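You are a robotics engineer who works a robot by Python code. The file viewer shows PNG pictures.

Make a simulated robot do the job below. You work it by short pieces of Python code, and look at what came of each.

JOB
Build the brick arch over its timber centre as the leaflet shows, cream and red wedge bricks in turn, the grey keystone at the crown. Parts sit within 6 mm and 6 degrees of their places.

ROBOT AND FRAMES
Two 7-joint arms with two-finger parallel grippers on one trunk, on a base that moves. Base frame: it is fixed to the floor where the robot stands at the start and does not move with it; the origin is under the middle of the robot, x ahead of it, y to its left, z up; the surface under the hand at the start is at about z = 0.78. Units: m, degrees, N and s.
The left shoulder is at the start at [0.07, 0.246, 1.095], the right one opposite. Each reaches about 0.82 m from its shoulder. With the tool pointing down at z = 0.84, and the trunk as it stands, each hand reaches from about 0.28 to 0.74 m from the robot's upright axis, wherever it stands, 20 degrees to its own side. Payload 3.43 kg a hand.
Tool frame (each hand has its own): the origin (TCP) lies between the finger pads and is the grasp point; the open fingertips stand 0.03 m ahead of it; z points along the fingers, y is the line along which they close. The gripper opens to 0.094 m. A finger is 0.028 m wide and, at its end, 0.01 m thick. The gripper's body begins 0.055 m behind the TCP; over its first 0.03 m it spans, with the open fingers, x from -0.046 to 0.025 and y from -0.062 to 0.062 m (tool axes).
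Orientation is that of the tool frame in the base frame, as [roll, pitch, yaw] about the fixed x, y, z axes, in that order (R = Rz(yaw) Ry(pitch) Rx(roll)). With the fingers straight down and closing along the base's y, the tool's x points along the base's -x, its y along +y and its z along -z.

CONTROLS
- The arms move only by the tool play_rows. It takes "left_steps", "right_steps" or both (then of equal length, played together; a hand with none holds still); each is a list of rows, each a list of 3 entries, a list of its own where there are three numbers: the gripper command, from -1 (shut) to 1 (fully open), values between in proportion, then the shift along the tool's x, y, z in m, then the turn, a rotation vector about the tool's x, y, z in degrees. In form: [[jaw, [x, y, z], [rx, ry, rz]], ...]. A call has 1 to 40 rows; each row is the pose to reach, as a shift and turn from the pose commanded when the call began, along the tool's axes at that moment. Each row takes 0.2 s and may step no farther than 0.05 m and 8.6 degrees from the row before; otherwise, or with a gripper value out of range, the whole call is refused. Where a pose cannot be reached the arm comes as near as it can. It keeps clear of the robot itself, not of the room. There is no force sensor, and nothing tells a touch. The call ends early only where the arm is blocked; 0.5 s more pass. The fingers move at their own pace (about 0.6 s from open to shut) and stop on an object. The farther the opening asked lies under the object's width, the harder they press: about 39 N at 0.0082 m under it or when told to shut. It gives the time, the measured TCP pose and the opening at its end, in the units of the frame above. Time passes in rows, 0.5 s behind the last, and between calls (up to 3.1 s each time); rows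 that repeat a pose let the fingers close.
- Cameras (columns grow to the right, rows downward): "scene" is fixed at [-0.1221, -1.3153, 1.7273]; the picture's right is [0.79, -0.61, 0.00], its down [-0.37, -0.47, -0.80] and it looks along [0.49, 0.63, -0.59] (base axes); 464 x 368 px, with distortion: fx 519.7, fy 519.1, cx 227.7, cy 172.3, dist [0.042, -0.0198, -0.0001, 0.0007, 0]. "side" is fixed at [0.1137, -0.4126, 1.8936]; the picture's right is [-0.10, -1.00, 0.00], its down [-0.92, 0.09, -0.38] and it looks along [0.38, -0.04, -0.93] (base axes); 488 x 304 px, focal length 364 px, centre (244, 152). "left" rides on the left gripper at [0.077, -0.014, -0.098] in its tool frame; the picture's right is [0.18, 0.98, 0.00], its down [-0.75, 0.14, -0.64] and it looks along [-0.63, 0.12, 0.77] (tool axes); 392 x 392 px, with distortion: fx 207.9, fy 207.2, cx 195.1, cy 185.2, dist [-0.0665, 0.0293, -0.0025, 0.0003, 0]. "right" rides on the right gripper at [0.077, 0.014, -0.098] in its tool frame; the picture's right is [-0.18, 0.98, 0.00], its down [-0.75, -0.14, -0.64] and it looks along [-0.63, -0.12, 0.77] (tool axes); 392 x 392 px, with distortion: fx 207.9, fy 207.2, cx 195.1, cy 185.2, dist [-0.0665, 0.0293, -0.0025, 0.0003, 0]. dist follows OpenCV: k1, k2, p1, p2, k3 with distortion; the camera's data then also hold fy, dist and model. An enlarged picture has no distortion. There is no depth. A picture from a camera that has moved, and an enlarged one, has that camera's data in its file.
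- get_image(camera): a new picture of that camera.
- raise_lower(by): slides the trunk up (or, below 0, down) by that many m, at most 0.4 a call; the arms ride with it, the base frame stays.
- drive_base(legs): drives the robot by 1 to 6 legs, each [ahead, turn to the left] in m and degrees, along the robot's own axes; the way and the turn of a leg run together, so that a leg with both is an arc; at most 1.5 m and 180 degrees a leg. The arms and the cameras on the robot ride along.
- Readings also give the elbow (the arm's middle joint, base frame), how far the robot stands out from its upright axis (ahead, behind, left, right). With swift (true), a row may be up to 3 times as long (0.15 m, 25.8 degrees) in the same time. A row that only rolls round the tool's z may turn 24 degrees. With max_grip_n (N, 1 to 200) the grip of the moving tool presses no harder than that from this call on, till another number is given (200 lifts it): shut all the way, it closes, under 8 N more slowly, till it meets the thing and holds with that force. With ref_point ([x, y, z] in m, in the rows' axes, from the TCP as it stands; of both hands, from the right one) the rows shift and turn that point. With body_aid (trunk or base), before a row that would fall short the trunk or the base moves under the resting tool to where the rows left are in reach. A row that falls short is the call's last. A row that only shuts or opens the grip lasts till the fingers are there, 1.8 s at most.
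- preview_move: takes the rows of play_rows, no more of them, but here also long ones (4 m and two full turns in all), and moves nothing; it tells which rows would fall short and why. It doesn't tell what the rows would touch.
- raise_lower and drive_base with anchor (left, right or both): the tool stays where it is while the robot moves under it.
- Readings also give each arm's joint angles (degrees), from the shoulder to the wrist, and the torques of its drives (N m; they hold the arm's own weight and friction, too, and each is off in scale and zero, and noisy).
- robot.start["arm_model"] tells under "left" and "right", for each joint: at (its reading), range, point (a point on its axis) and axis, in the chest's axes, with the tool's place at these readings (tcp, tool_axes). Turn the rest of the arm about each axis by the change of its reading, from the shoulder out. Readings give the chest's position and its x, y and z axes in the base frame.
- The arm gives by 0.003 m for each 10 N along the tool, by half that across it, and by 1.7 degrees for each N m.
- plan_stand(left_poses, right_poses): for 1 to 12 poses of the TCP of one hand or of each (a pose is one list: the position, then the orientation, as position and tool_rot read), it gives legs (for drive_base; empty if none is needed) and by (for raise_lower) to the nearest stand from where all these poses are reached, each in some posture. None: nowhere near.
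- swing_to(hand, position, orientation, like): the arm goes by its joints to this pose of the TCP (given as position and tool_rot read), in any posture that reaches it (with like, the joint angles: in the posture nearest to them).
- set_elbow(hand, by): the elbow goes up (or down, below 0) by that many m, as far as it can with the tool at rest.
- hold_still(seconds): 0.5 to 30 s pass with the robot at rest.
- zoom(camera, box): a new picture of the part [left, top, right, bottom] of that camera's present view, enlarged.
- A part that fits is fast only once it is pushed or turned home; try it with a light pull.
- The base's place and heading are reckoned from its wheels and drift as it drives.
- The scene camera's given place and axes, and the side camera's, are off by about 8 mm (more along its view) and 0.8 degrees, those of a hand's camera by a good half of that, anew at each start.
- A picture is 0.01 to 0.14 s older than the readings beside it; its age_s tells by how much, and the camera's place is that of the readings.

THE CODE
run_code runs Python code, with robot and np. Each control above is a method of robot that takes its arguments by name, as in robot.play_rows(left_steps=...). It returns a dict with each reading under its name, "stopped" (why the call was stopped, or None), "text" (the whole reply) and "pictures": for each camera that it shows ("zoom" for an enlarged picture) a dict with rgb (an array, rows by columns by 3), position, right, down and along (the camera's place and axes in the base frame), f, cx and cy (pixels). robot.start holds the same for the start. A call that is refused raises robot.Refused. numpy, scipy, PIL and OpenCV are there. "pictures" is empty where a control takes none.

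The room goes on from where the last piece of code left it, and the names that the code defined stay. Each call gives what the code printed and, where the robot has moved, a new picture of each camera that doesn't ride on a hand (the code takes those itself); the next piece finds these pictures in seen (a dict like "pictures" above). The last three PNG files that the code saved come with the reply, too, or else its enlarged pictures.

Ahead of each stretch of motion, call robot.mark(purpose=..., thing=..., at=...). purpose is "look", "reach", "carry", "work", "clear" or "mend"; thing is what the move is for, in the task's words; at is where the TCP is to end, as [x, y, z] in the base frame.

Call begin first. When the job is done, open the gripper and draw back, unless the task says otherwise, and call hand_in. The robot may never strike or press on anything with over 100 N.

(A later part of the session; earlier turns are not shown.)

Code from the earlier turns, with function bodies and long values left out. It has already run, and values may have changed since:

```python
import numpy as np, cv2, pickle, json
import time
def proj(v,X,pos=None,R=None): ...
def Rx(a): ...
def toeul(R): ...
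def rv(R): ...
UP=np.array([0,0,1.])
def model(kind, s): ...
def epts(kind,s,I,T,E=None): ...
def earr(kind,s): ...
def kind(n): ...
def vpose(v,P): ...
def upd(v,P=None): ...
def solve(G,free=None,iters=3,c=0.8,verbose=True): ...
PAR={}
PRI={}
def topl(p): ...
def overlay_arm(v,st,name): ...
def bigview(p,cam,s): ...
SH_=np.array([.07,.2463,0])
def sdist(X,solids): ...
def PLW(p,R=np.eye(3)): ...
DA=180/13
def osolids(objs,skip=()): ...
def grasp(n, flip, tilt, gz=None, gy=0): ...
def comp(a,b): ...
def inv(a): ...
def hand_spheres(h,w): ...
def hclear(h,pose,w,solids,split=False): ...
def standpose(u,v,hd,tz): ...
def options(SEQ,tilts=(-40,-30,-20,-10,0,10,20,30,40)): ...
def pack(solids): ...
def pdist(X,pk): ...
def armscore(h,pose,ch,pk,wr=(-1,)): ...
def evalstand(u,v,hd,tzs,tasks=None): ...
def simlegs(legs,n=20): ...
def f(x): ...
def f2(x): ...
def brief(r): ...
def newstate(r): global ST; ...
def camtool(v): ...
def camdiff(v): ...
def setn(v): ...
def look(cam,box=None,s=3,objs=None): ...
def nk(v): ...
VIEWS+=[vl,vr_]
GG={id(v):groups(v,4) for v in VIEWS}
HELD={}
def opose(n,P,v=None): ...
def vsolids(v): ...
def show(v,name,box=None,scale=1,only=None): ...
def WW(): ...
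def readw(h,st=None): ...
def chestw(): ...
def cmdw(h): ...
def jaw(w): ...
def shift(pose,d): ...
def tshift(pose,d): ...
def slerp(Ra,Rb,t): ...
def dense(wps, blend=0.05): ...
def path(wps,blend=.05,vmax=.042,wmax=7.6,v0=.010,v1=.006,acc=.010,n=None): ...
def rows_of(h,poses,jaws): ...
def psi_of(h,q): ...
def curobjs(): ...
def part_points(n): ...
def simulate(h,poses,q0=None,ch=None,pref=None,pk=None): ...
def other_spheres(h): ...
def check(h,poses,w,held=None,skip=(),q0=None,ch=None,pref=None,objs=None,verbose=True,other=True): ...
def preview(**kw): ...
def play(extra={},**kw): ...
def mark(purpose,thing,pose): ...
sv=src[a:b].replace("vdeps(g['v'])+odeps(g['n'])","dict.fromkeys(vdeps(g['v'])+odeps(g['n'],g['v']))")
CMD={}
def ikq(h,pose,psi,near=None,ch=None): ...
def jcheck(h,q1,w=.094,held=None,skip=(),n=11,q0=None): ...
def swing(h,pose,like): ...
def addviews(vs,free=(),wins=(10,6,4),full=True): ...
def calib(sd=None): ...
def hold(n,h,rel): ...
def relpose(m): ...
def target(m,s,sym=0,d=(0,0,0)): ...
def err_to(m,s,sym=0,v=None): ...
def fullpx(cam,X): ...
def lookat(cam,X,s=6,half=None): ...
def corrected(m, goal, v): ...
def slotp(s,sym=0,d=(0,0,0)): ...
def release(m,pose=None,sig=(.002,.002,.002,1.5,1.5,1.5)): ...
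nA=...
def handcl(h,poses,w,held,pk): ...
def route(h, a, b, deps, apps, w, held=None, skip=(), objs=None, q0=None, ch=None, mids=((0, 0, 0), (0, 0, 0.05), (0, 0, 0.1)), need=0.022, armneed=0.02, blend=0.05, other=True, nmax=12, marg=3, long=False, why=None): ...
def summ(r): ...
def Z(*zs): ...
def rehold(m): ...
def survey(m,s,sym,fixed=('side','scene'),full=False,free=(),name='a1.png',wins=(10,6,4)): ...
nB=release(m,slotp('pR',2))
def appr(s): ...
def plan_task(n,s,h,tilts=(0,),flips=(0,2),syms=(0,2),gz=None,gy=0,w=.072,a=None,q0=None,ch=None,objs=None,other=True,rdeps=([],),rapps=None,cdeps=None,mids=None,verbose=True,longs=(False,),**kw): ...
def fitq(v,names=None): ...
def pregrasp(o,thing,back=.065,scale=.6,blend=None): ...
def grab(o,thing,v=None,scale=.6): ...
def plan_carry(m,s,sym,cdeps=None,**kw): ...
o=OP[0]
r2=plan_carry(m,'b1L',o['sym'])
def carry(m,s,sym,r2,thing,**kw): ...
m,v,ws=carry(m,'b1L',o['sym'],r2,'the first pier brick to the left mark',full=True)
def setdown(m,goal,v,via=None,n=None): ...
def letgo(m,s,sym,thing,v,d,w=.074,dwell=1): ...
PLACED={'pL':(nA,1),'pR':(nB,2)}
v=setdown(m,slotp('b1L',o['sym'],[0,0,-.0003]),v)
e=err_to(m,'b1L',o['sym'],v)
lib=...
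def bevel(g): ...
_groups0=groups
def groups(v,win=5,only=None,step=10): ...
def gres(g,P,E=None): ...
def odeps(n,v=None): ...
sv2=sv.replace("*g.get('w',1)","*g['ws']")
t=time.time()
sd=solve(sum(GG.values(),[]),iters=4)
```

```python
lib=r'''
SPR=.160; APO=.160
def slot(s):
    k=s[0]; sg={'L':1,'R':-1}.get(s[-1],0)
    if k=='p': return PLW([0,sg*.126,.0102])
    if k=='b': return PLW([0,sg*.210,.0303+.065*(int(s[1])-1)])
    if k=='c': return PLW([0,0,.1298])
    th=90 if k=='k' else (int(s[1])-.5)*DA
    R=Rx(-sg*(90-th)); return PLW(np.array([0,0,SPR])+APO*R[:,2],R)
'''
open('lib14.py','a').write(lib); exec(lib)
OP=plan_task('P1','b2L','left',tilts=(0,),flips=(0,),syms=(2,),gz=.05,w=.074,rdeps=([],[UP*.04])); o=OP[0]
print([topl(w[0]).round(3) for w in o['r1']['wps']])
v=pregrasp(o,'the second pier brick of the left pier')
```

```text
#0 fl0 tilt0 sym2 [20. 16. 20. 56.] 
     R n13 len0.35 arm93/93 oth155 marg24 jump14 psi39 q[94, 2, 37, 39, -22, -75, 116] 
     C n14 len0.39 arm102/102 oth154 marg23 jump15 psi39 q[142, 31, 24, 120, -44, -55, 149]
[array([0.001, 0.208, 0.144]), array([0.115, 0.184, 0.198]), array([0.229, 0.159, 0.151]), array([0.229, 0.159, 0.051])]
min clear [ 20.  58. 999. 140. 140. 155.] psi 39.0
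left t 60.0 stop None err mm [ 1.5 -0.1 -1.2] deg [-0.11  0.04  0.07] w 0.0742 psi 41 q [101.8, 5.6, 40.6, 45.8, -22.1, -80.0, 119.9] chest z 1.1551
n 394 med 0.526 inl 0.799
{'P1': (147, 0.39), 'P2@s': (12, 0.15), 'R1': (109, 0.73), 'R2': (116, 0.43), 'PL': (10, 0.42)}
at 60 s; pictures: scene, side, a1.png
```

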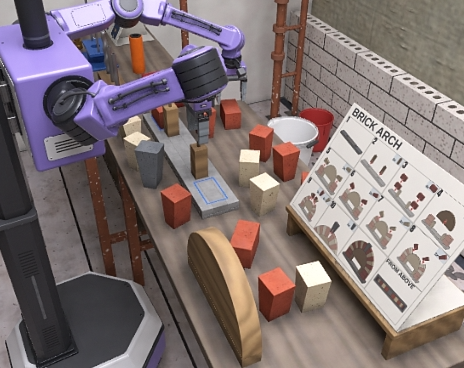

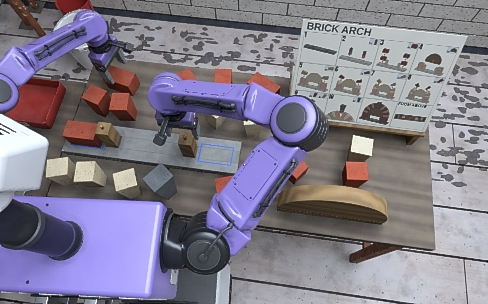

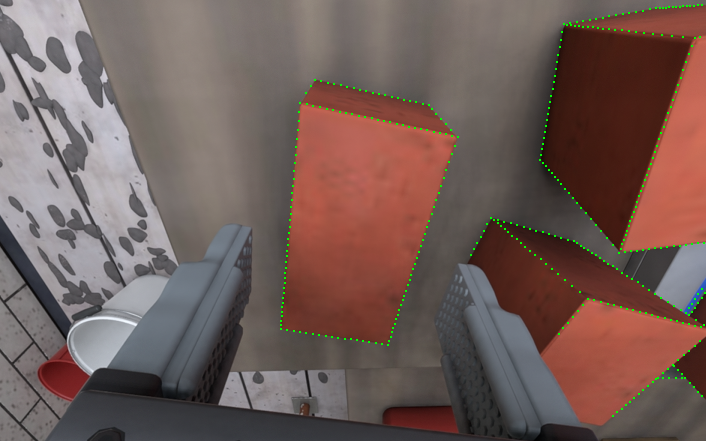

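```python
m=grab(o,'the second pier brick of the left pier',v)
r2=plan_carry(m,'b2L',o['sym'])
if r2 and r2['ok'] and .057<ST['left_width']<.063 and fitq(VIEWS[-1],[m])[m][0]>80:
    m,v,ws=carry(m,'b2L',o['sym'],r2,'the second pier brick onto the left pier')
```

```text
min clear [  8.  15. 999.  93.  93. 209.]
left t 62.4 stop None err mm [0.8 0.3 1.5] deg [ 0.07  0.18 -0.03] w 0.0601 psi 44 q [92.7, 3.8, 42.4, 39.0, -26.7, -76.6, 117.7] chest z 1.1551
n 267 med 0.344 inl 0.891
P1@h in hand [ 0.1509 -0.0649  1.3728] [0.0906 0.1    0.133 ] {'P1@h': (111, 0.25)}
n14 len0.39 arm103/101 oth155 marg19 jump13 psi44 q[140, 35, 28, 120, -47, -60, 153] clear [ 26.  15.   7. 103. 101. 155.] [[0.228, 0.158, 0.052], [0.228, 0.158, 0.142], [0.115, 0.183, 0.218], [0.002, 0.208, 0.194], [0.002, 0.208, 0.154]] every row is in reach
left t 65.7 stop None err mm [-1.4  1.8 -0.4] deg [ 0.17 -0.04 -0.13] w 0.0601 psi 39 q [142.0, 31.5, 23.9, 120.1, -43.9, -55.4, 149.4] chest z 1.1547
n 563 med 0.644 inl 0.767
hand only [-0.52  1.79  4.83] [ 0.1   0.01 -0.05] | all [-0.55  1.79  4.71] [ 0.16  0.03 -0.06] | in hand [ 0.0001 -0.      0.0516  0.076   0.0305  0.1526]
at 66 s; pictures: scene, side, a2.png, a1.png
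```

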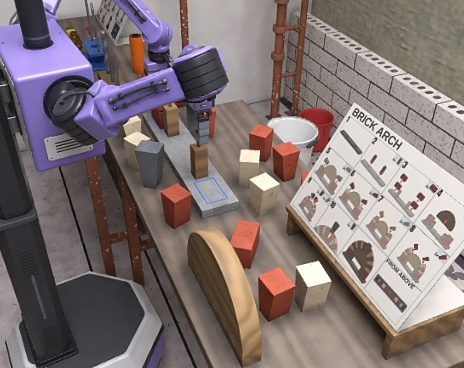

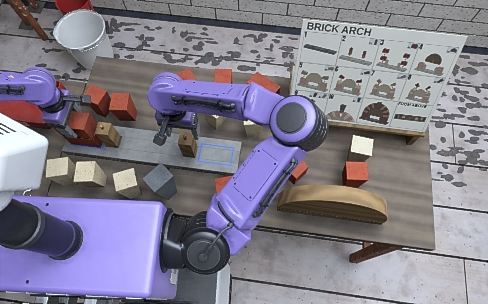

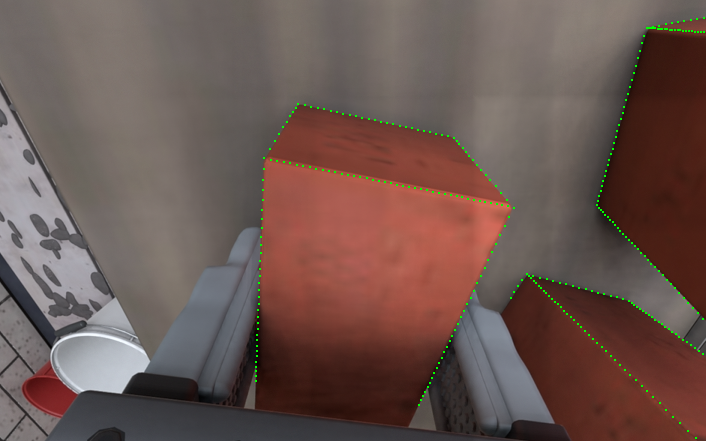

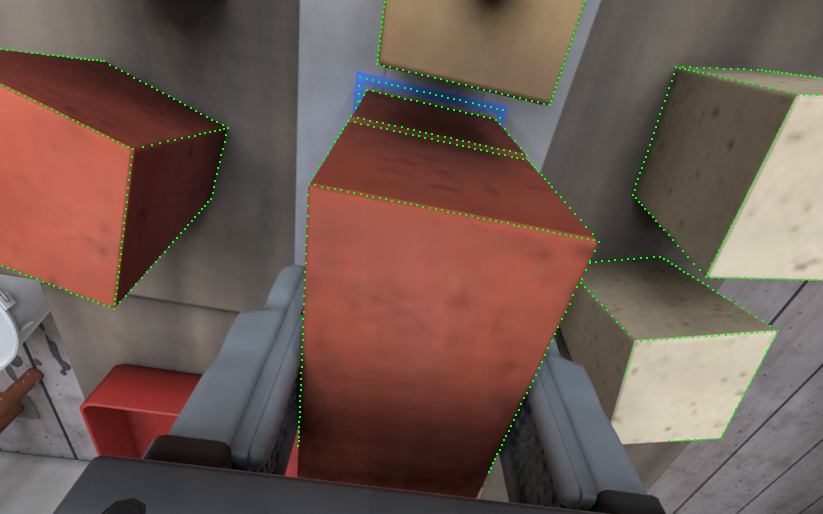

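```python
pR=opose('PL',PAR)[1]
v=setdown(m,slotp('b2L',o['sym'],pR@[0,.0005,-.0005]),v); e=err_to(m,'b2L',o['sym'],v); print(e)
if abs(e[0]).max()<1.6:
    n=letgo(m,'b2L',o['sym'],'the second pier brick',v,[[0,0,.065]])
    print(ST['trunk travel left (down, up)'])
    for dz in(.03,.055):
        ch=shift(chestw(),[0,0,dz]); print('---- trunk',dz)
        OP=plan_task('P4','b1R','right',tilts=(0,),flips=(0,),syms=(2,),gz=.048,w=.074,ch=ch,a=shift(cmdw('right'),[0,0,dz]),other=None)
        ob=curobjs(); ob['P4']=slotp('b1R'); a=shift(comp(slotp('b1R',2),OP[0]['g']),[0,0,.065])
        OP=plan_task('P3','b2R','right',tilts=(-20,-10,0,10,20),gz=.05,w=.074,ch=ch,a=a,q0=ikq('right',a,OP[0]['r2']['L'][-1,7],OP[0]['r2']['q'],ch),objs=ob,other=None,rdeps=([],[UP*.04]))
```

```text
left t 67.2 stop None err mm [ 0.4  1.4 -0. ] deg [ 0.34 -0.05 -0.19] w 0.0601 psi 39 q [141.1, 30.8, 24.1, 119.6, -44.3, -54.6, 149.5] chest z 1.1547
n 542 med 0.714 inl 0.742
(array([ 1.08, -0.22,  0.04]), array([ 0.18,  0.03, -0.08]))
min clear [ 29.  65. 999. 153. 153. 162.]
left t 69.9 stop None err mm [-1.4  1.4 -1.1] deg [-0.05 -0.37 -0.19] w 0.0744 psi 41 q [150.0, 34.2, 26.2, 120.2, -35.2, -65.1, 148.9] chest z 1.1552
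n 974 med 0.334 inl 0.933
P1@s b2L [ 0.89 -0.14  0.09] [ 0.39  0.04 -0.09] [{'P1@s': (140, 0.5)}, {'P1@s': (60, 0.33)}, {}]
[-0.735, 0.105]
---- trunk 0.03
#0 fl0 tilt0 sym2 [18. 10. 18. 17.] 
     R n15 len0.41 arm51/29 oth999 marg13 jump13 psi79 q[120, 95, 33, 114, -82, -78, -1] 
     C n12 len0.34 arm51/29 oth999 marg16 jump9 psi69 q[107, 54, 48, 124, -78, -72, 3]
2 -10 no reach {'hand': 4, 'limit': 12}
2 0 no reach {'hand': 10, 'arm': 12}
#0 fl0 tilt10 sym2 [19. 11. 19. 49.] 
     R n14 len0.37 arm52/45 oth999 marg18 jump13 psi54 q[85, 22, 53, 33, -42, -86, -21] 
     C n15 len0.44 arm50/46 oth999 marg17 jump14 psi66 q[117, 49, 49, 126, -63, -88, 12]
#1 fl0 tilt10 sym0 [19. 11. 19. 63.] 
     R n14 len0.37 arm52/45 oth999 marg18 jump13 psi54 q[85, 22, 53, 33, -42, -86, -21] 
     C n27 len0.44 arm50/47 oth999 marg15 jump10 psi39 q[145, 36, 15, 129, -49, -38, 151]
---- trunk 0.055
#0 fl0 tilt0 sym2 [18. 10. 18. 17.] 
     R n15 len0.41 arm51/25 oth999 marg14 jump18 psi86 q[150, 102, 4, 111, -87, -83, -1] 
     C n12 len0.34 arm51/25 oth999 marg18 jump17 psi59 q[112, 46, 37, 121, -80, -60, 1]
2 0 no reach {'hand': 10, 'arm': 12}
at 70 s; pictures: scene, side, a2.png
```

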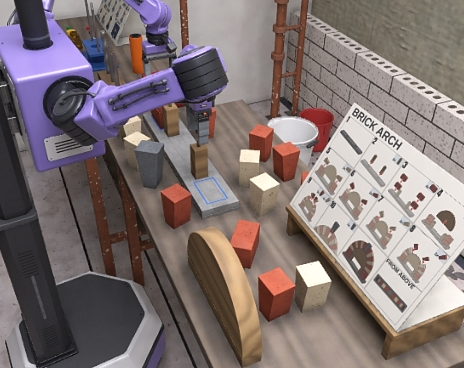

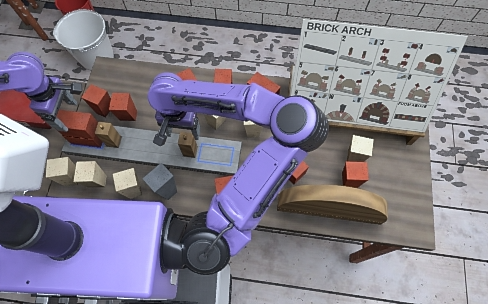

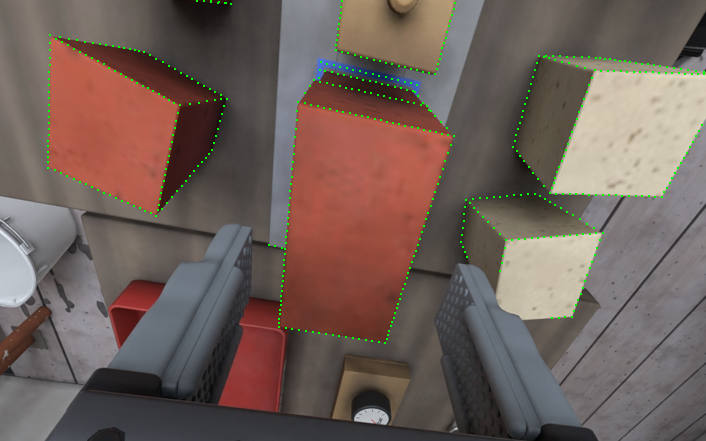

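```python
OP=plan_task('P4','b1R','right',tilts=(0,),flips=(0,),syms=(2,),gz=.048,w=.074); o=OP[0]
print([topl(w[0]).round(3) for w in o['r1']['wps']])
v=pregrasp(o,'the first pier brick of the right pier')
```

```text
#0 fl0 tilt0 sym2 [18. 10. 18. 17.] 
     R n16 len0.48 arm51/7 oth171 marg14 jump12 psi89 q[132, 102, 29, 116, -79, -91, 2] 
     C n12 len0.34 arm51/9 oth263 marg15 jump13 psi64 q[118, 52, 41, 126, -72, -69, 1]
[array([ 0.001, -0.13 ,  0.193]), array([-0.001, -0.289,  0.271]), array([-0.003, -0.448,  0.149]), array([-0.003, -0.448,  0.049])]
min clear [ 18.  28. 999.  58.   9. 171.] psi 99.0
right t 73.2 stop None err mm [-0.2 -0.8 -1.1] deg [ 0.2   0.04 -0.08] w 0.0737 psi 98 q [136.4, 107.0, 37.8, 120.0, -68.6, -109.6, 8.5] chest z 1.1552
n 211 med 0.231 inl 0.867
{'P4': (145, 0.29), 'R5': (33, 0.16), 'CB': (34, 0.59)}
at 73 s; pictures: scene, side, a1.png
```

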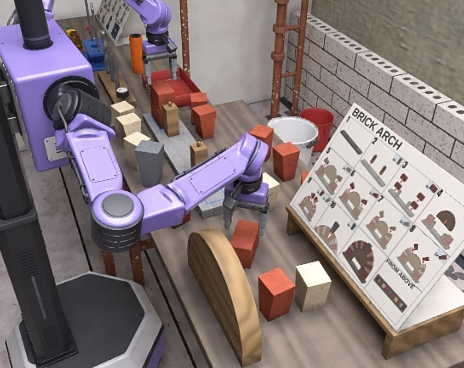

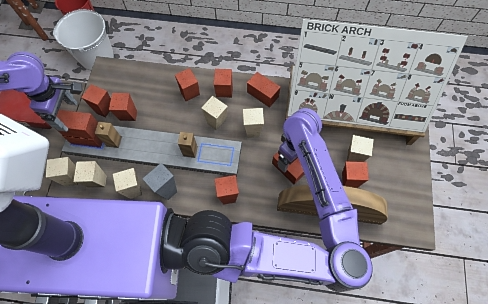

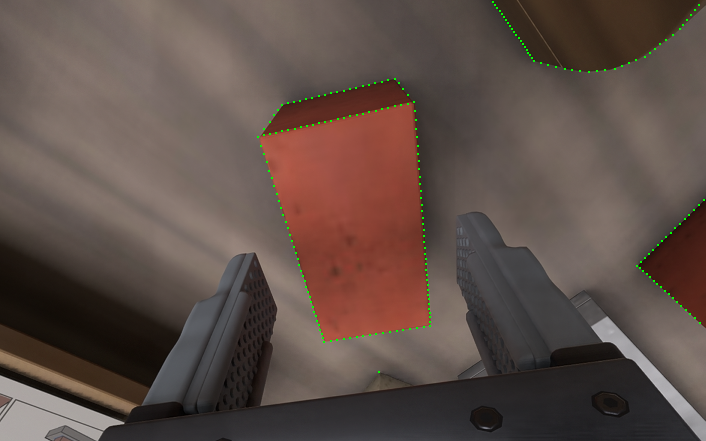

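```python
pk=comp(opose('P4',PAR),o['g']); ps=path([cmdw('right'),pk]); check('right',ps,.074)
Hs,nf=hand_spheres('right',.074); X=Hs[:,:3]@pk[1].T+pk[0]
for n_ in('CB','R5','PL','P4'):
    d=sdist(X,osolids({n_:opose(n_,PAR)}))-Hs[:,3]; print(n_,d.min().round(4),Hs[np.argmin(d)])
overlay_arm(bigview(seen['scene'],'scene',2.5),ST,'a1.png')
```

```text
right   i fing body held  arm armW othr  psi marg jump   q
        0    9   18  999   55    8  460   98   24    3  138  107   35  120  -71 -108    8
        1    9   10  999   53   12  460   96   25    5  136  106   33  119  -74 -103    6
        2    9   10  999   52   10  460   93   26    5  136  105   30  118  -77  -98    4
        3    9   10  999   51    7  461   91   27    4  134  104   29  117  -79  -94    3
        4    9   10  999   49    4  461   91   28    2  136  104   26  116  -80  -93    2
CB 0.0096 [ 0.088  0.016 -0.111  0.022]
R5 0.096 [-0.026  0.042 -0.1    0.022]
PL 0.0904 [-0.036   0.052  -0.065   0.0102]
P4 0.009 [-0.007   0.0445 -0.005   0.0078]
at 73 s; pictures: a1.png
```

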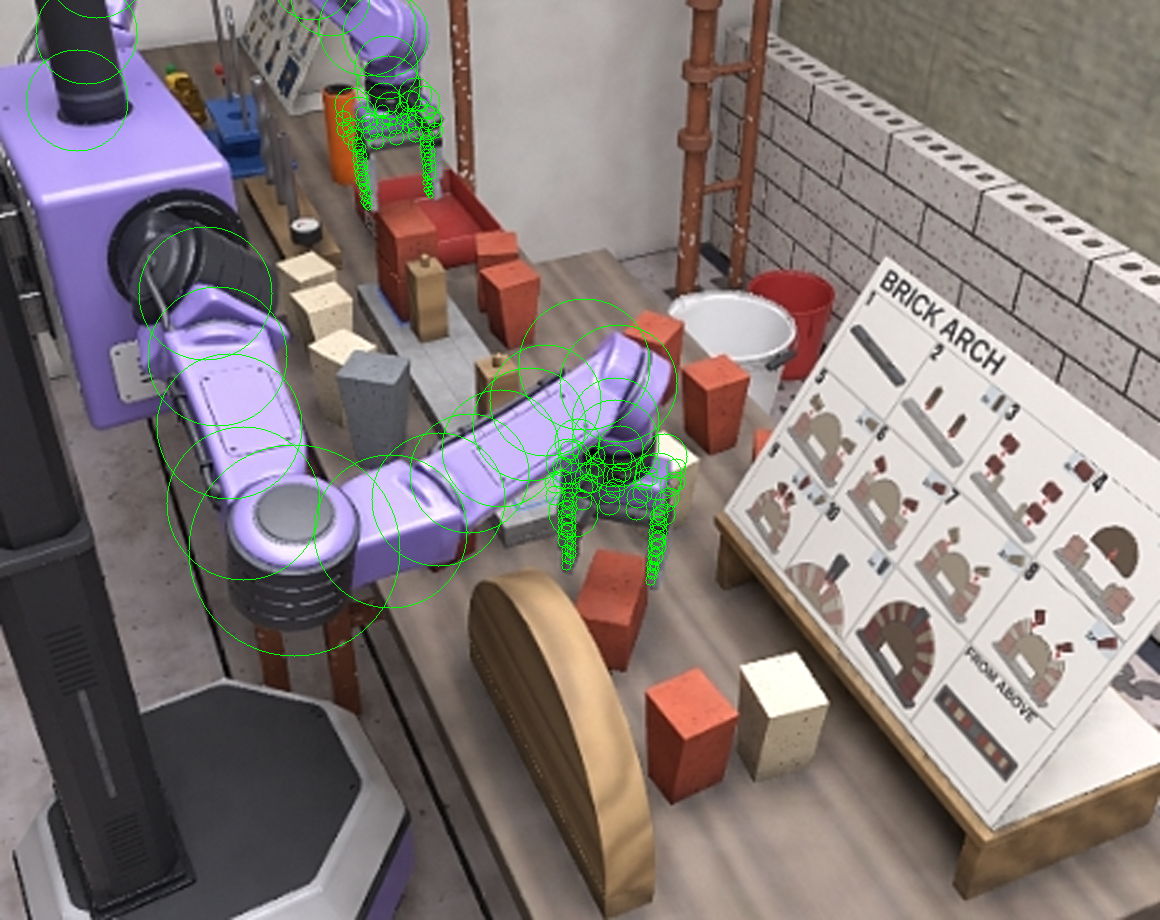

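```python
m=grab(o,'the first pier brick of the right pier',v)
r2=plan_carry(m,'b1R',o['sym'],cdeps=Z(.09,.12))
if r2 and r2['ok'] and .057<ST['right_width']<.063 and fitq(VIEWS[-1],[m])[m][0]>80 and r2['L'][:,2].min()>7:
    m,v,ws=carry(m,'b1R',o['sym'],r2,'the first pier brick to the right mark')
```

```text
min clear [  9.  10. 999.  50.   5. 460.]
right t 75.6 stop None err mm [-0.5 -1.2  0.9] deg [0.2  0.04 0.02] w 0.0603 psi 92 q [138.8, 104.5, 24.1, 115.9, -79.3, -94.5, 2.2] chest z 1.1564
n 155 med 0.464 inl 0.71
P4@h in hand [ 0.4305 -0.6227  1.1943] [-0.0756  0.1466 -0.2769] {'P4@h': (130, 0.42)}
n13 len0.37 arm52/9 oth263 marg15 jump10 psi70 q[112, 56, 48, 126, -73, -75, 3] clear [ 25.  10.   6.  52.   9. 263.] [[-0.002, -0.447, 0.05], [-0.002, -0.447, 0.14], [0.001, -0.212, 0.126], [0.001, -0.212, 0.086]] every row is in reach
right t 78.7 stop None err mm [ 1.1 -3.2  0.2] deg [ 0.27  0.11 -0.02] w 0.0603 psi 65 q [117.6, 52.8, 41.5, 125.8, -71.8, -69.8, 1.0] chest z 1.1564
n 280 med 0.5 inl 0.871
hand only [ 0.43 -1.59  6.41] [ 0.07 -0.02 -0.02] | all [ 0.2  -1.48  6.35] [ 0.12  0.14 -0.2 ] | in hand [ 0.0005 -0.0005  0.0492 -0.1553  0.2432 -0.0868]
at 79 s; pictures: scene, side, a2.png, a1.png
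```

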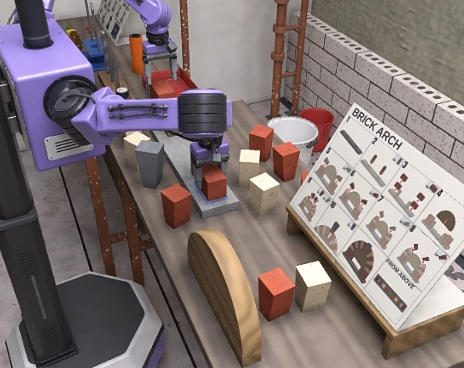

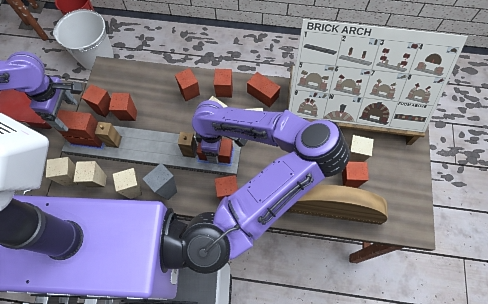

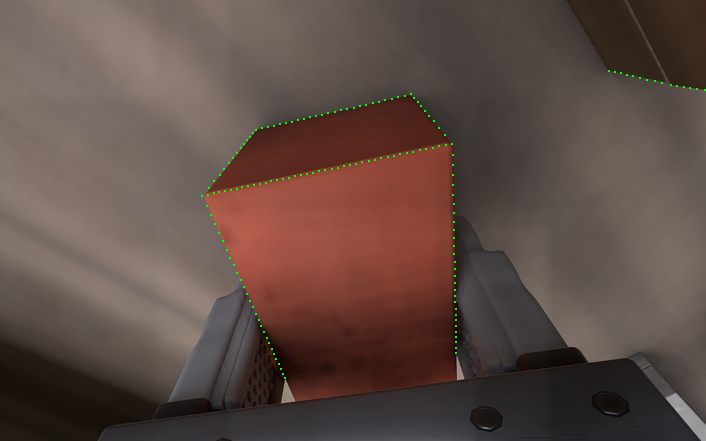

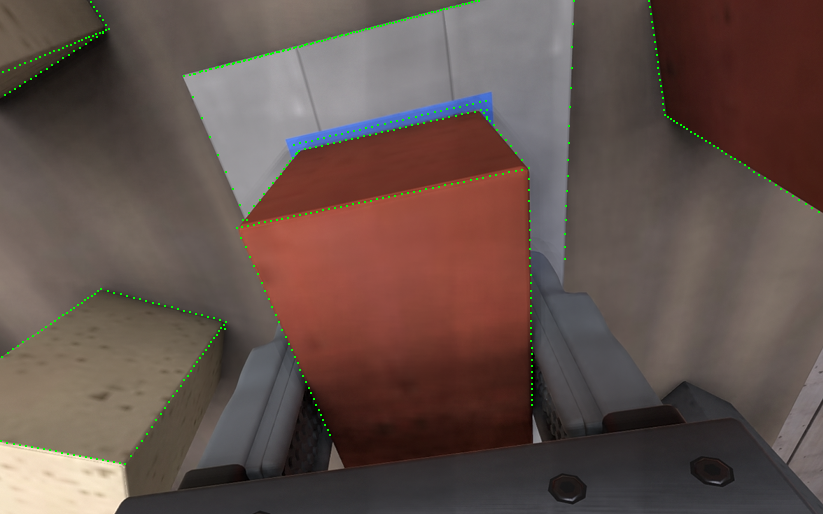

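```python
v=setdown(m,slotp('b1R',o['sym'],pR@[0,-.0003,-.0005]),v); e=err_to(m,'b1R',o['sym'],v); print(e)
if abs(e[0]).max()<1.6:
    n=letgo(m,'b1R',o['sym'],'the first pier brick',v,[[0,0,.065]])
    OP=plan_task('P3','b2R','right',tilts=(0,5,10,15,20),flips=(0,),syms=(2,),gz=.05,w=.074,rdeps=([],[UP*.04]))
```

```text
right t 79.6 stop None err mm [ 0.6 -1.   0.8] deg [ 0.   -0.19 -0.22] w 0.0603 psi 64 q [116.8, 52.0, 41.2, 125.8, -73.4, -68.9, 2.0] chest z 1.1565
n 316 med 0.743 inl 0.715
(array([-0.62,  0.21,  0.26]), array([-0.11, -0.22, -0.23]))
min clear [ 25.  16. 999.  84.  84. 260.]
right t 81.6 stop None err mm [-0.4 -0.5  0.9] deg [ 0.12 -0.12  0.18] w 0.0744 psi 66 q [127.3, 54.9, 42.8, 128.9, -61.1, -77.4, 1.0] chest z 1.1549
n 1069 med 0.336 inl 0.913
P4@s b1R [-0.69  0.2  -0.03] [ 0.06 -0.08 -0.01] [{'P4@s': (146, 0.5)}, {'P4@s': (47, 0.21)}, {'P4@s': (93, 0.15)}]
#0 fl0 tilt10 sym2 [19. 11. 19. 49.] 
     R n14 len0.38 arm49/41 oth262 marg17 jump12 psi51 q[91, 24, 49, 39, -38, -87, -19] 
     C n15 len0.44 arm49/45 oth229 marg17 jump13 psi63 q[126, 48, 46, 127, -57, -88, 9]
#1 fl0 tilt15 sym2 [18. 20. 19. 45.] 
     R n14 len0.38 arm66/59 oth262 marg17 jump14 psi51 q[88, 20, 50, 32, -38, -93, -18] 
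     C n15 len0.44 arm62/53 oth213 marg18 jump15 psi58 q[128, 42, 44, 126, -55, -89, 12]
at 82 s; pictures: scene, side, a2.png
```

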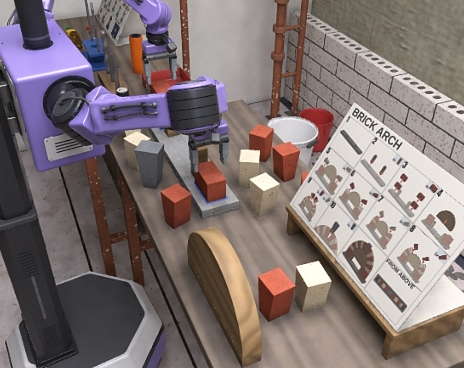

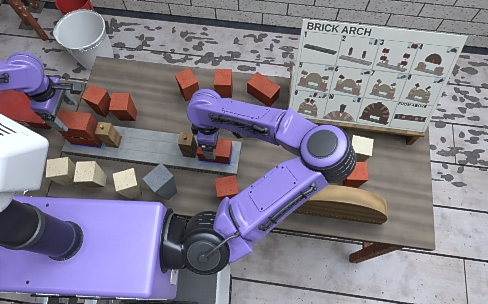

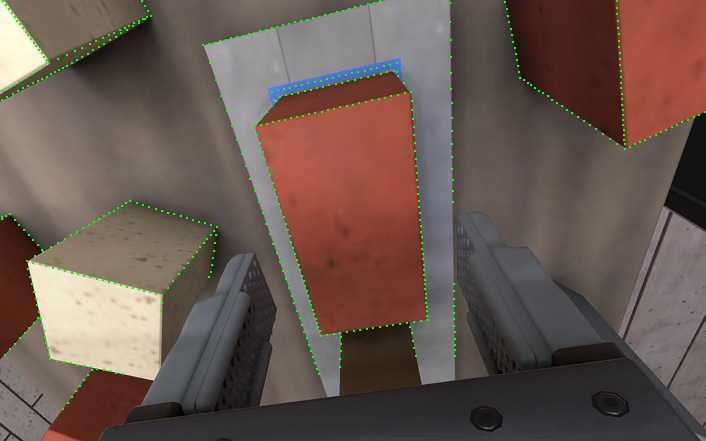

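```python
o=OP[1]; print([topl(w[0]).round(3) for w in o['r1']['wps']]); print(preview(right=(o['r1']['poses'],jaw(.074))))
v=pregrasp(o,'the second pier brick of the right pier')
```

```text
[array([ 0.001, -0.21 ,  0.145]), array([ 0.135, -0.264,  0.182]), array([ 0.268, -0.318,  0.119]), array([ 0.259, -0.334,  0.051])]
every row is in reach
min clear [ 21.  37. 999.  72.  62. 262.] psi 51.0
right t 84.5 stop None err mm [-0.7  1.7  0.7] deg [-0.03  0.14  0.06] w 0.0744 psi 47 q [96.4, 18.7, 44.7, 35.0, -29.8, -99.7, -14.0] chest z 1.155
n 229 med 0.314 inl 0.891
{'P3': (118, 0.19), 'R4': (8, 0.07), 'C4': (55, 0.96), 'C5': (48, 0.5)}
at 84 s; pictures: scene, side, a1.png
```

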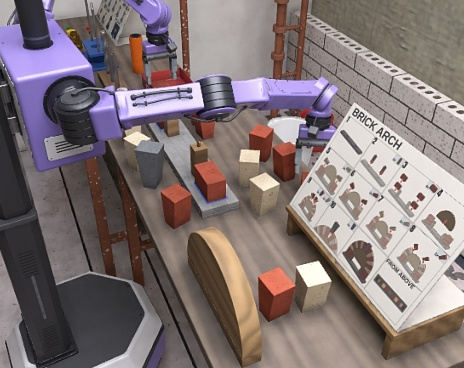

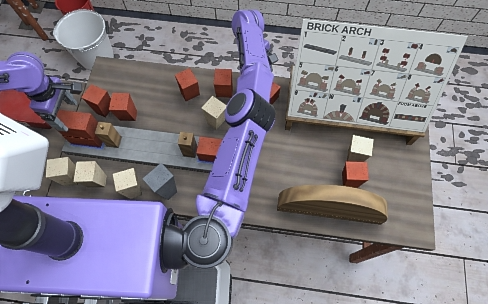

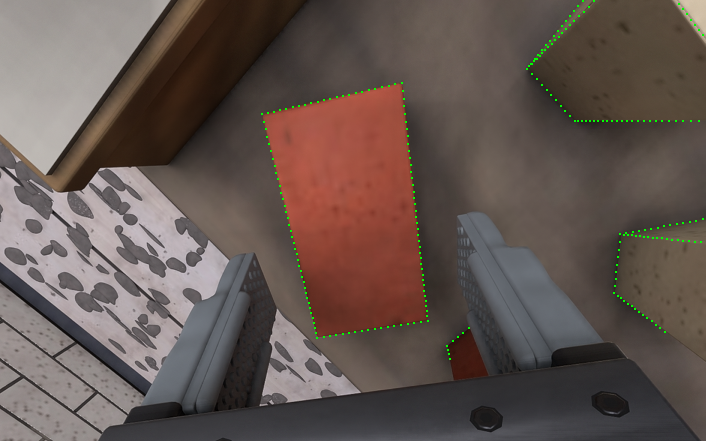

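```python
m=grab(o,'the second pier brick of the right pier',v)
r2=plan_carry(m,'b2R',o['sym'])
if r2 and r2['ok'] and .057<ST['right_width']<.063 and fitq(VIEWS[-1],[m])[m][0]>60 and r2['L'][:,2].min()>7:
    m,v,ws=carry(m,'b2R',o['sym'],r2,'the second pier brick onto the right pier',full=True)
```

```text
min clear [  8.  20. 999.  67.  61. 351.]
right t 87.0 stop None err mm [-0.4  1.  -0.3] deg [-0.16  0.    0.01] w 0.0603 psi 44 q [88.8, 17.9, 42.7, 30.8, -31.9, -91.6, -19.2] chest z 1.155
n 142 med 0.427 inl 0.746
P3@h in hand [ 0.4982 -0.5605  0.122 ] [-0.1721 -0.2587  0.0744] {'P3@h': (88, 0.25)}
n15 len0.44 arm64/55 oth211 marg18 jump15 psi51 q[133, 37, 38, 126, -54, -82, 8] clear [ 25.  20.   7.  64.  55. 211.] [[0.26, -0.334, 0.051], [0.26, -0.334, 0.141], [0.131, -0.273, 0.216], [0.001, -0.211, 0.192], [0.001, -0.211, 0.152]] every row is in reach
right t 90.5 stop None err mm [ 0.7  1.9 -0.9] deg [ 0.   -0.15 -0.24] w 0.0603 psi 55 q [129.5, 39.7, 41.6, 125.9, -54.6, -85.9, 11.4] chest z 1.1551
n 423 med 0.523 inl 0.745
n 22914 med 0.261 inl 0.917
cam_left [-0.0023  0.0003  0.0027  0.0512 -0.034  -0.0478] [0.0003 0.0003 0.0004 0.034  0.0344 0.0416]
cam_right [-0.0033 -0.0046 -0.0017 -0.4729 -0.2341  0.1416] [0.0003 0.0002 0.0004 0.0269 0.0323 0.0384]
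W1 [ 0.0015 -0.0047 -0.0001 -0.0261 -0.0234 -0.3221] [0.0005 0.0005 0.0004 0.0229 0.0252 0.0431]
zt [0.7805] [0.0005]
o_PL [  0.6051  -0.155  -13.8155] [0.0005 0.0005 0.0525]
hand only [-1.54  0.74  6.17] [-0.08 -0.16 -0.25] | all [-1.53  0.89  6.27] [-0.16 -0.2  -0.23] | in hand [-0.0121 -0.0002  0.0482 -0.1062 -0.069   0.1006]
at 91 s; pictures: scene, side, a2.png, a1.png
```

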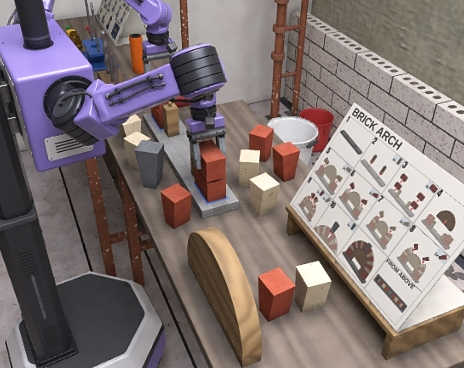

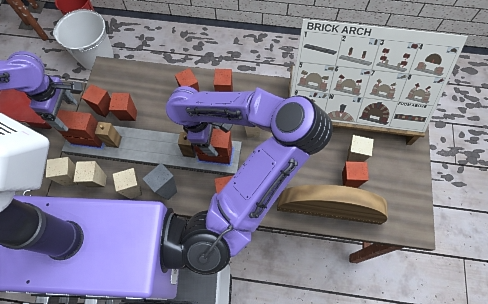

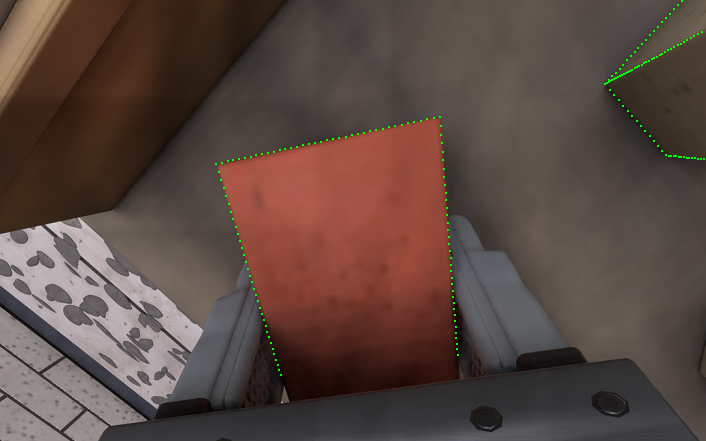

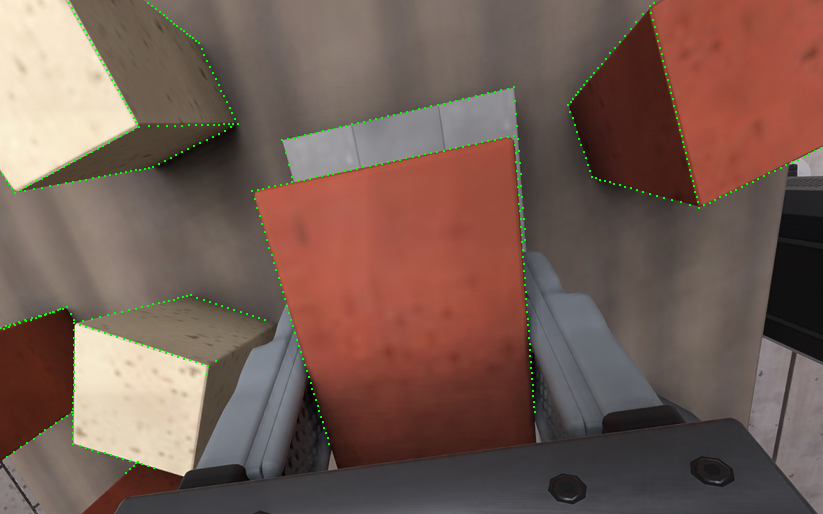

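```python
v=setdown(m,slotp('b2R',o['sym'],pR@[0,-.0006,-.0005]),v); e=err_to(m,'b2R',o['sym'],v); print(e)
if abs(e[0]).max()<1.8:
    n=letgo(m,'b2R',o['sym'],'the second pier brick',v,[-cmdw('right')[1][:,2]*.07])
    for dz in(.0,.06,.095):
        ch=shift(chestw(),[0,0,dz]); print('---- trunk',dz)
        OP=plan_task('CB','c','right',tilts=(-15,0,15),gz=.157,w=.07,ch=ch,a=shift(cmdw('right'),[0,0,dz]),other=None,cdeps=Z(.14,.18,.21),rdeps=([],[UP*.04]))
```

```text
right t 91.5 stop None err mm [-0.1  0.1 -0.3] deg [-0.   -0.36  0.13] w 0.0603 psi 55 q [128.6, 40.0, 41.2, 125.5, -56.0, -85.2, 10.4] chest z 1.1552
n 413 med 0.377 inl 0.794
(array([ 0.42, -1.6 ,  0.12]), array([ 0.01, -0.15,  0.38]))
min clear [ 25.  51. 999. 144. 144. 204.]
right t 93.5 stop None err mm [-0.9  0.6 -1. ] deg [ 0.09 -0.38  0.13] w 0.0744 psi 55 q [136.2, 39.1, 45.9, 124.6, -42.8, -93.0, 10.3] chest z 1.1552
n 1255 med 0.257 inl 0.946
P3@s b2R [ 0.34 -1.6   0.2 ] [-0.06 -0.12  0.3 ] [{'P3@s': (120, 0.22)}, {'P3@s': (27, 0.28)}, {'P3@s': (103, 0.23)}]
---- trunk 0.0
0 -15 no reach {'hand': 7, 'limit': 10, 'ik': 2}
0 0 no reach {'hand': 5, 'ik': 4, 'limit': 8}
0 15 no reach {'hand': 5, 'ik': 10, 'limit': 2}
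2 -15 2 no carry {'hand': 2, 'ik': 4, 'limit': 8}
2 0 2 no carry {'hand': 2, 'limit': 5, 'ik': 6, 'jump': 1}
2 15 no reach {'hand': 9, 'limit': 7, 'jump': 5}
#0 fl2 tilt-15 sym0 [ 26.  25. 113. 176.] 
     R n17 len0.52 arm71/63 oth999 marg5 jump20 psi120 q[132, 134, 68, 111, -38, -147, -41] 
     C n24 len0.81 arm167/113 oth999 marg11 jump20 psi85 q[105, 32, 94, 110, -43, -98, 25]
#1 fl2 tilt0 sym0 [ 27.  29. 113. 182.] 
     R n17 len0.52 arm69/61 oth999 marg4 jump21 psi122 q[134, 138, 66, 121, -54, -148, -40] 
     C n24 len0.84 arm169/115 oth999 marg9 jump12 psi87 q[102, 22, 97, 102, -33, -123, 41]
---- trunk 0.06
0 -15 no reach {'hand': 7, 'limit': 10, 'jump': 1, 'ik': 1}
0 0 no reach {'hand': 5, 'ik': 7, 'limit': 5}
0 15 no reach {'hand': 5, 'ik': 12}
2 -15 2 no carry {'hand': 2, 'ik': 8, 'limit': 4}
2 0 2 no carry {'hand': 2, 'limit': 10, 'jump': 1, 'ik': 1}
2 15 no reach {'hand': 8, 'limit': 11, 'jump': 1}
#0 fl2 tilt-15 sym0 [ 26.  25. 113. 176.] 
     R n17 len0.52 arm74/64 oth999 marg5 jump19 psi127 q[142, 142, 59, 108, -51, -147, -48] 
     C n23 len0.78 arm174/146 oth999 marg7 jump9 psi85 q[100, 32, 89, 113, -52, -91, 23]
#1 fl2 tilt0 sym0 [ 27.  29. 113. 182.] 
     R n17 len0.51 arm85/63 oth999 marg4 jump21 psi122 q[136, 142, 58, 118, -71, -134, -53] 
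     C n23 len0.78 arm179/152 oth999 marg5 jump10 psi85 q[100, 23, 90, 106, -44, -112, 35]
---- trunk 0.095
0 -15 no reach {'hand': 7, 'limit': 11, 'ik': 1}
0 0 no reach {'hand': 5, 'ik': 9, 'limit': 3}
0 15 no reach {'hand': 5, 'ik': 12}
2 -15 2 no carry {'hand': 2, 'ik': 12}
2 0 no reach {'hand': 5, 'limit': 12}
2 15 no reach {'hand': 8, 'limit': 12}
#0 fl2 tilt-15 sym0 [ 26.  25. 113. 176.] 
     R n18 len0.55 arm88/70 oth999 marg3 jump17 psi125 q[141, 143, 55, 106, -61, -136, -58] 
     C n24 len0.81 arm179/155 oth999 marg3 jump15 psi80 q[103, 32, 81, 114, -56, -82, 19]
at 93 s; pictures: scene, side, a2.png
```

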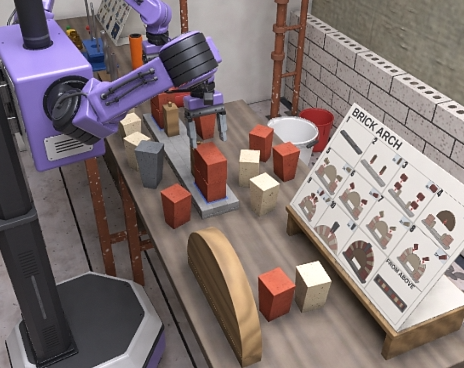

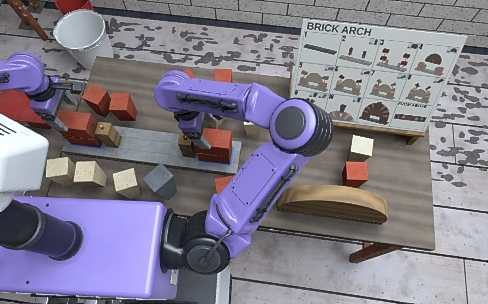

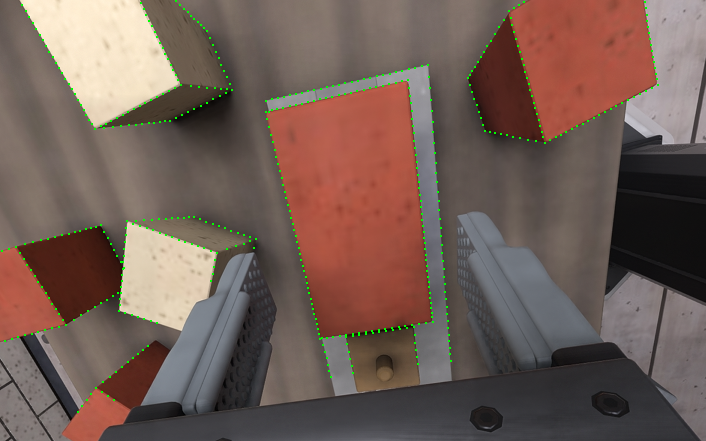

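```python
def sub(ps,n): 
    ix=np.unique(np.round(np.linspace(0,len(ps)-1,min(n,len(ps)))).astype(int)); return [ps[i] for i in ix]
def prev_opt(o,dz=0):
    h=o['h']; a=sub(o['r1']['poses'],18); b=sub(o['r2']['poses'],21); fin=comp(slotp(o['s'],o['sym']),o['g'])
    return preview(**{h:([shift(p,[0,0,-dz]) for p in a+b+[fin]],.5)})
ALL={}
for dz in(.0,.05,.09):
    ch=shift(chestw(),[0,0,dz]); print('---- trunk',dz)
    OP=plan_task('CB','c','right',tilts=(-30,-20,-10),flips=(2,),syms=(0,),gz=.157,w=.07,ch=ch,a=shift(cmdw('right'),[0,0,dz]),other=None,cdeps=Z(.14,.18,.21),rdeps=([],[UP*.04]),mids=((0,0,0),(0,0,.05),(.06,0,0),(.06,0,.05)))
    ALL[dz]=OP
    for o in OP: print(o['tl'],prev_opt(o,dz))
```

```text
---- trunk 0.0
#0 fl2 tilt-30 sym0 [ 28.  18. 112. 157.] 
     R n17 len0.52 arm71/61 oth999 marg7 jump18 psi115 q[129, 130, 68, 100, -24, -146, -45] 
     C n23 len0.78 arm142/46 oth999 marg13 jump18 psi100 q[88, 39, 109, 117, -53, -91, 22]
#1 fl2 tilt-20 sym0 [ 26.  23. 113. 173.] 
     R n17 len0.52 arm73/62 oth999 marg8 jump16 psi117 q[130, 133, 69, 107, -34, -145, -44] 
     C n23 len0.78 arm169/93 oth999 marg13 jump10 psi90 q[100, 34, 99, 113, -46, -96, 24]
#2 fl2 tilt-10 sym0 [ 26.  26. 112. 178.] 
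     R n17 len0.53 arm72/62 oth999 marg9 jump17 psi120 q[132, 135, 68, 114, -44, -146, -42] 
     C n23 len0.78 arm147/67 oth999 marg10 jump18 psi102 q[89, 25, 111, 108, -41, -124, 42]
-30 every row is in reach
-20 every row is in reach
-10 every row is in reach
---- trunk 0.05
#0 fl2 tilt-30 sym0 [ 28.  18. 112. 157.] 
     R n17 len0.52 arm71/63 oth999 marg7 jump19 psi122 q[140, 136, 60, 98, -32, -150, -46] 
     C n23 len0.78 arm169/128 oth999 marg8 jump12 psi85 q[101, 42, 87, 119, -57, -71, 11]
#1 fl2 tilt-10 sym0 [ 26.  26. 112. 178.] 
     R n17 len0.52 arm74/63 oth999 marg5 jump19 psi127 q[141, 142, 60, 112, -55, -147, -46] 
     C n23 len0.78 arm173/142 oth999 marg7 jump16 psi85 q[101, 29, 91, 110, -48, -99, 27]
#2 fl2 tilt-20 sym0 [ 26.  23. 113. 173.] 
     R n17 len0.52 arm73/62 oth999 marg8 jump16 psi125 q[140, 139, 60, 105, -43, -148, -47] 
     C n24 len0.82 arm173/127 oth999 marg10 jump10 psi87 q[98, 36, 92, 115, -54, -87, 21]
-30 every row is in reach
-10 every row is in reach
-20 every row is in reach
---- trunk 0.09
#0 fl2 tilt-20 sym0 [ 26.  23. 113. 173.] 
     R n17 len0.53 arm91/68 oth999 marg7 jump15 psi120 q[137, 139, 56, 103, -55, -133, -60] 
     C n23 len0.78 arm185/155 oth999 marg5 jump10 psi72 q[111, 34, 73, 116, -55, -68, 11]
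#1 fl2 tilt-30 sym0 [ 28.  18. 112. 157.] 
     R n17 len0.52 arm75/68 oth999 marg7 jump20 psi127 q[146, 140, 55, 95, -40, -150, -51] 
     C n24 len0.82 arm173/140 oth999 marg7 jump12 psi72 q[112, 39, 69, 120, -58, -54, 3]
#2 fl2 tilt-10 sym0 [ 26.  26. 112. 178.] 
     R n18 len0.55 arm95/67 oth999 marg5 jump20 psi120 q[136, 141, 56, 110, -67, -129, -60] 
     C n23 len0.78 arm184/154 oth999 marg4 jump11 psi82 q[100, 29, 85, 112, -54, -91, 24]
-20 every row is in reach
-30 every row is in reach
-10 every row is in reach
at 93 s; pictures: scene, side
```

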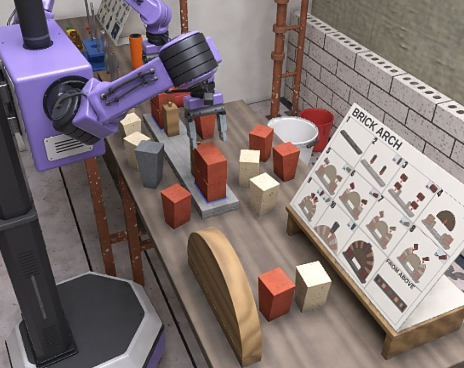

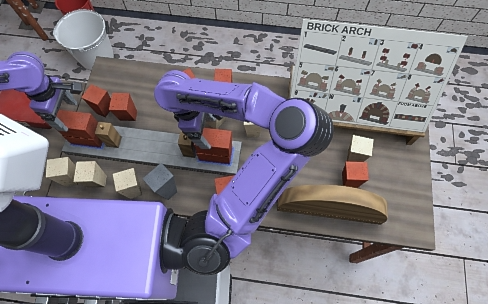

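```python
lib=r'''
def trunk(by,purpose,thing,at):
    mark(purpose,thing,at); z0=ST['trunk travel left (down, up)'][1]; r=robot.raise_lower(by=by); newstate(r); print('trunk',r['stopped'],z0,r['trunk travel left (down, up)'],r['chest position'])
    for h in CMD:
        CMD[h]=shift(CMD[h],[0,0,by]); e=readw(h); c=cmdw(h); print(h,((e[0]-c[0])*1000).round(1),rv(e[1]@c[1].T).round(2),r[h+'_joint angles'])
'''
open('lib14.py','a').write(lib); exec(lib)
pkC=comp(opose('CB',PAR),grasp('CB',2,-20,.157))
trunk(.06,'reach','the timber centre',pkC)
ob=curobjs(); ob['CB']=slotp('c')
t=time.time(); OPL=plan_task('C1','v1L','left',tilts=(-40,-30,-20,-10,0,10,20,30,40),gz=.072,w=.074,objs=ob,other=None,cdeps=Z(.06,.1,.14,.18)); print(time.time()-t)
```

```text
trunk None 0.105 [-0.795, 0.045] [0.1945, -0.0899, 1.2152]
left [ 0.2  1.5 -2. ] [-0.   -0.17 -0.09] [149.9, 34.2, 26.3, 120.0, -35.0, -65.4, 148.9]
right [ 2.1 -1.1 -2.4] [ 0.02 -0.26  0.1 ] [136.1, 39.0, 45.9, 124.4, -42.7, -92.9, 10.2]
0 -20 no reach {'hand': 16, 'arm': 8}
0 -10 no reach {'hand': 8, 'limit': 9, 'ik': 3}
0 0 no reach {'hand': 4, 'ik': 9, 'limit': 3}
0 10 no reach {'hand': 4, 'ik': 11, 'limit': 1}
0 20 no reach {'hand': 4, 'ik': 6, 'limit': 6}
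0 30 no reach {'hand': 3, 'limit': 11, 'ik': 1}
0 40 no reach {'hand': 5, 'limit': 9, 'jump': 3}
2 -40 no reach {'ik': 12, 'hand': 8}
2 -30 no reach {'ik': 12, 'hand': 2}
2 -20 no reach {'hand': 2, 'ik': 12}
2 -10 no reach {'limit': 2, 'hand': 1, 'ik': 10}
2 0 no reach {'hand': 3, 'limit': 2, 'ik': 10}
#0 fl2 tilt10 sym2 [27. 20.  8. 28.] 
     R n28 len0.32 arm47/47 oth999 marg4 jump7 psi61 q[111, 51, 30, 134, -92, -71, 24] 
     C n19 len0.37 arm51/51 oth999 marg4 jump15 psi56 q[112, 64, 31, 98, 26, -74, -106]
#1 fl2 tilt20 sym2 [18. 11.  8. 33.] 
     R n29 len0.29 arm42/42 oth999 marg5 jump7 psi54 q[111, 38, 30, 131, -84, -75, 31] 
     C n19 len0.31 arm42/42 oth999 marg3 jump12 psi66 q[109, 70, 41, 102, 5, -67, -93]
#2 fl2 tilt10 sym0 [27. 20. 11. 24.] 
     R n28 len0.32 arm47/47 oth999 marg4 jump7 psi61 q[111, 51, 30, 134, -92, -71, 24] 
     C n30 len0.28 arm51/51 oth999 marg3 jump12 psi41 q[103, 53, 24, 88, 62, -99, 65]
#3 fl2 tilt20 sym0 [18. 11.  8. 16.] 
     R n29 len0.29 arm42/42 oth999 marg5 jump7 psi54 q[111, 38, 30, 131, -84, -75, 31] 
     C n30 len0.28 arm27/27 oth999 marg6 jump11 psi36 q[97, 49, 24, 84, 77, -114, 68]
18.8429012298584
at 95 s; pictures: scene, side
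```

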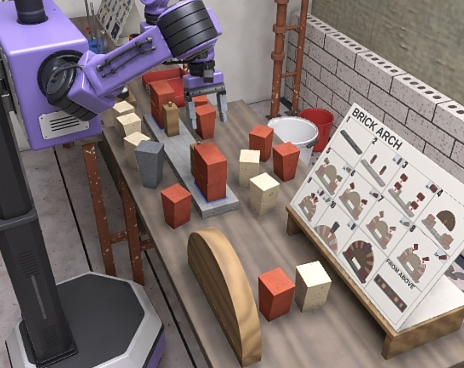

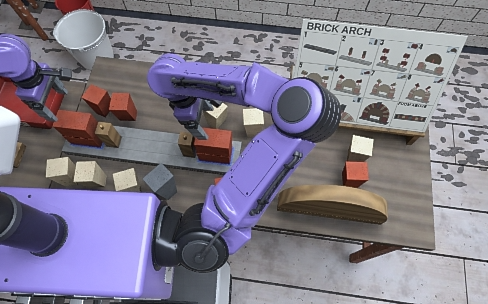

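```python
print(topl(cmdw('left')[0]),toeul(cmdw('left')[1]),topl(comp(chestw(),(SH_,np.eye(3)))[0]))
MIDL=((0,0,0),(0,0,.04),(0,.06,0),(.04,.06,0),(0,.12,0),(.04,.12,-.02),(0,.12,-.04),(.04,.16,-.04))
t=time.time()
for dz in(0,.04):
    print('--- trunk',dz)
    OPL=plan_task('C1','v1L','left',tilts=(-20,-10,0,10,20,30),flips=(0,),gz=.072,w=.074,objs=ob,other=None,cdeps=Z(.06,.1,.14),mids=MIDL,ch=shift(chestw(),[0,0,dz]),a=shift(cmdw('left'),[0,0,dz]),rapps=Z(.075,.09),nmax=16)
print(time.time()-t)
```

```text
[0.0025 0.2068 0.2734] [ 179.9594   -0.0578 -103.63  ] [-0.3634  0.2134  0.4353]
--- trunk 0
0 -20 no reach {'hand': 14, 'arm': 2}
0 -10 no reach {'hand': 13, 'limit': 3}
0 0 no reach {'hand': 12, 'limit': 4}
0 10 no reach {'hand': 13, 'limit': 3}
0 20 0 no carry {'limit': 15, 'ik': 1}
0 20 2 no carry {'hand': 35, 'limit': 8, 'ik': 8}
0 30 no reach {'hand': 12, 'limit': 4}
--- trunk 0.04
0 -20 no reach {'hand': 14, 'arm': 2}
0 -10 no reach {'hand': 13, 'limit': 3}
0 0 0 no carry {'hand': 14, 'limit': 16}
0 10 no reach {'hand': 12, 'limit': 3, 'jump': 1}
0 20 0 no carry {'limit': 16}
0 20 2 no carry {'hand': 35, 'limit': 15, 'jump': 1}
0 30 0 no carry {'limit': 16}
#0 fl0 tilt0 sym2 [26. 27. 11. 27.] 
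     R n12 len0.29 arm55/41 oth999 marg4 jump20 psi-16 q[120, -15, -5, 130, -53, 19, 154] 
     C n19 len0.30 arm60/45 oth999 marg3 jump20 psi51 q[94, 59, 38, 87, 41, -86, 66]
25.5615234375
at 95 s; pictures: none, as the robot has not moved
```

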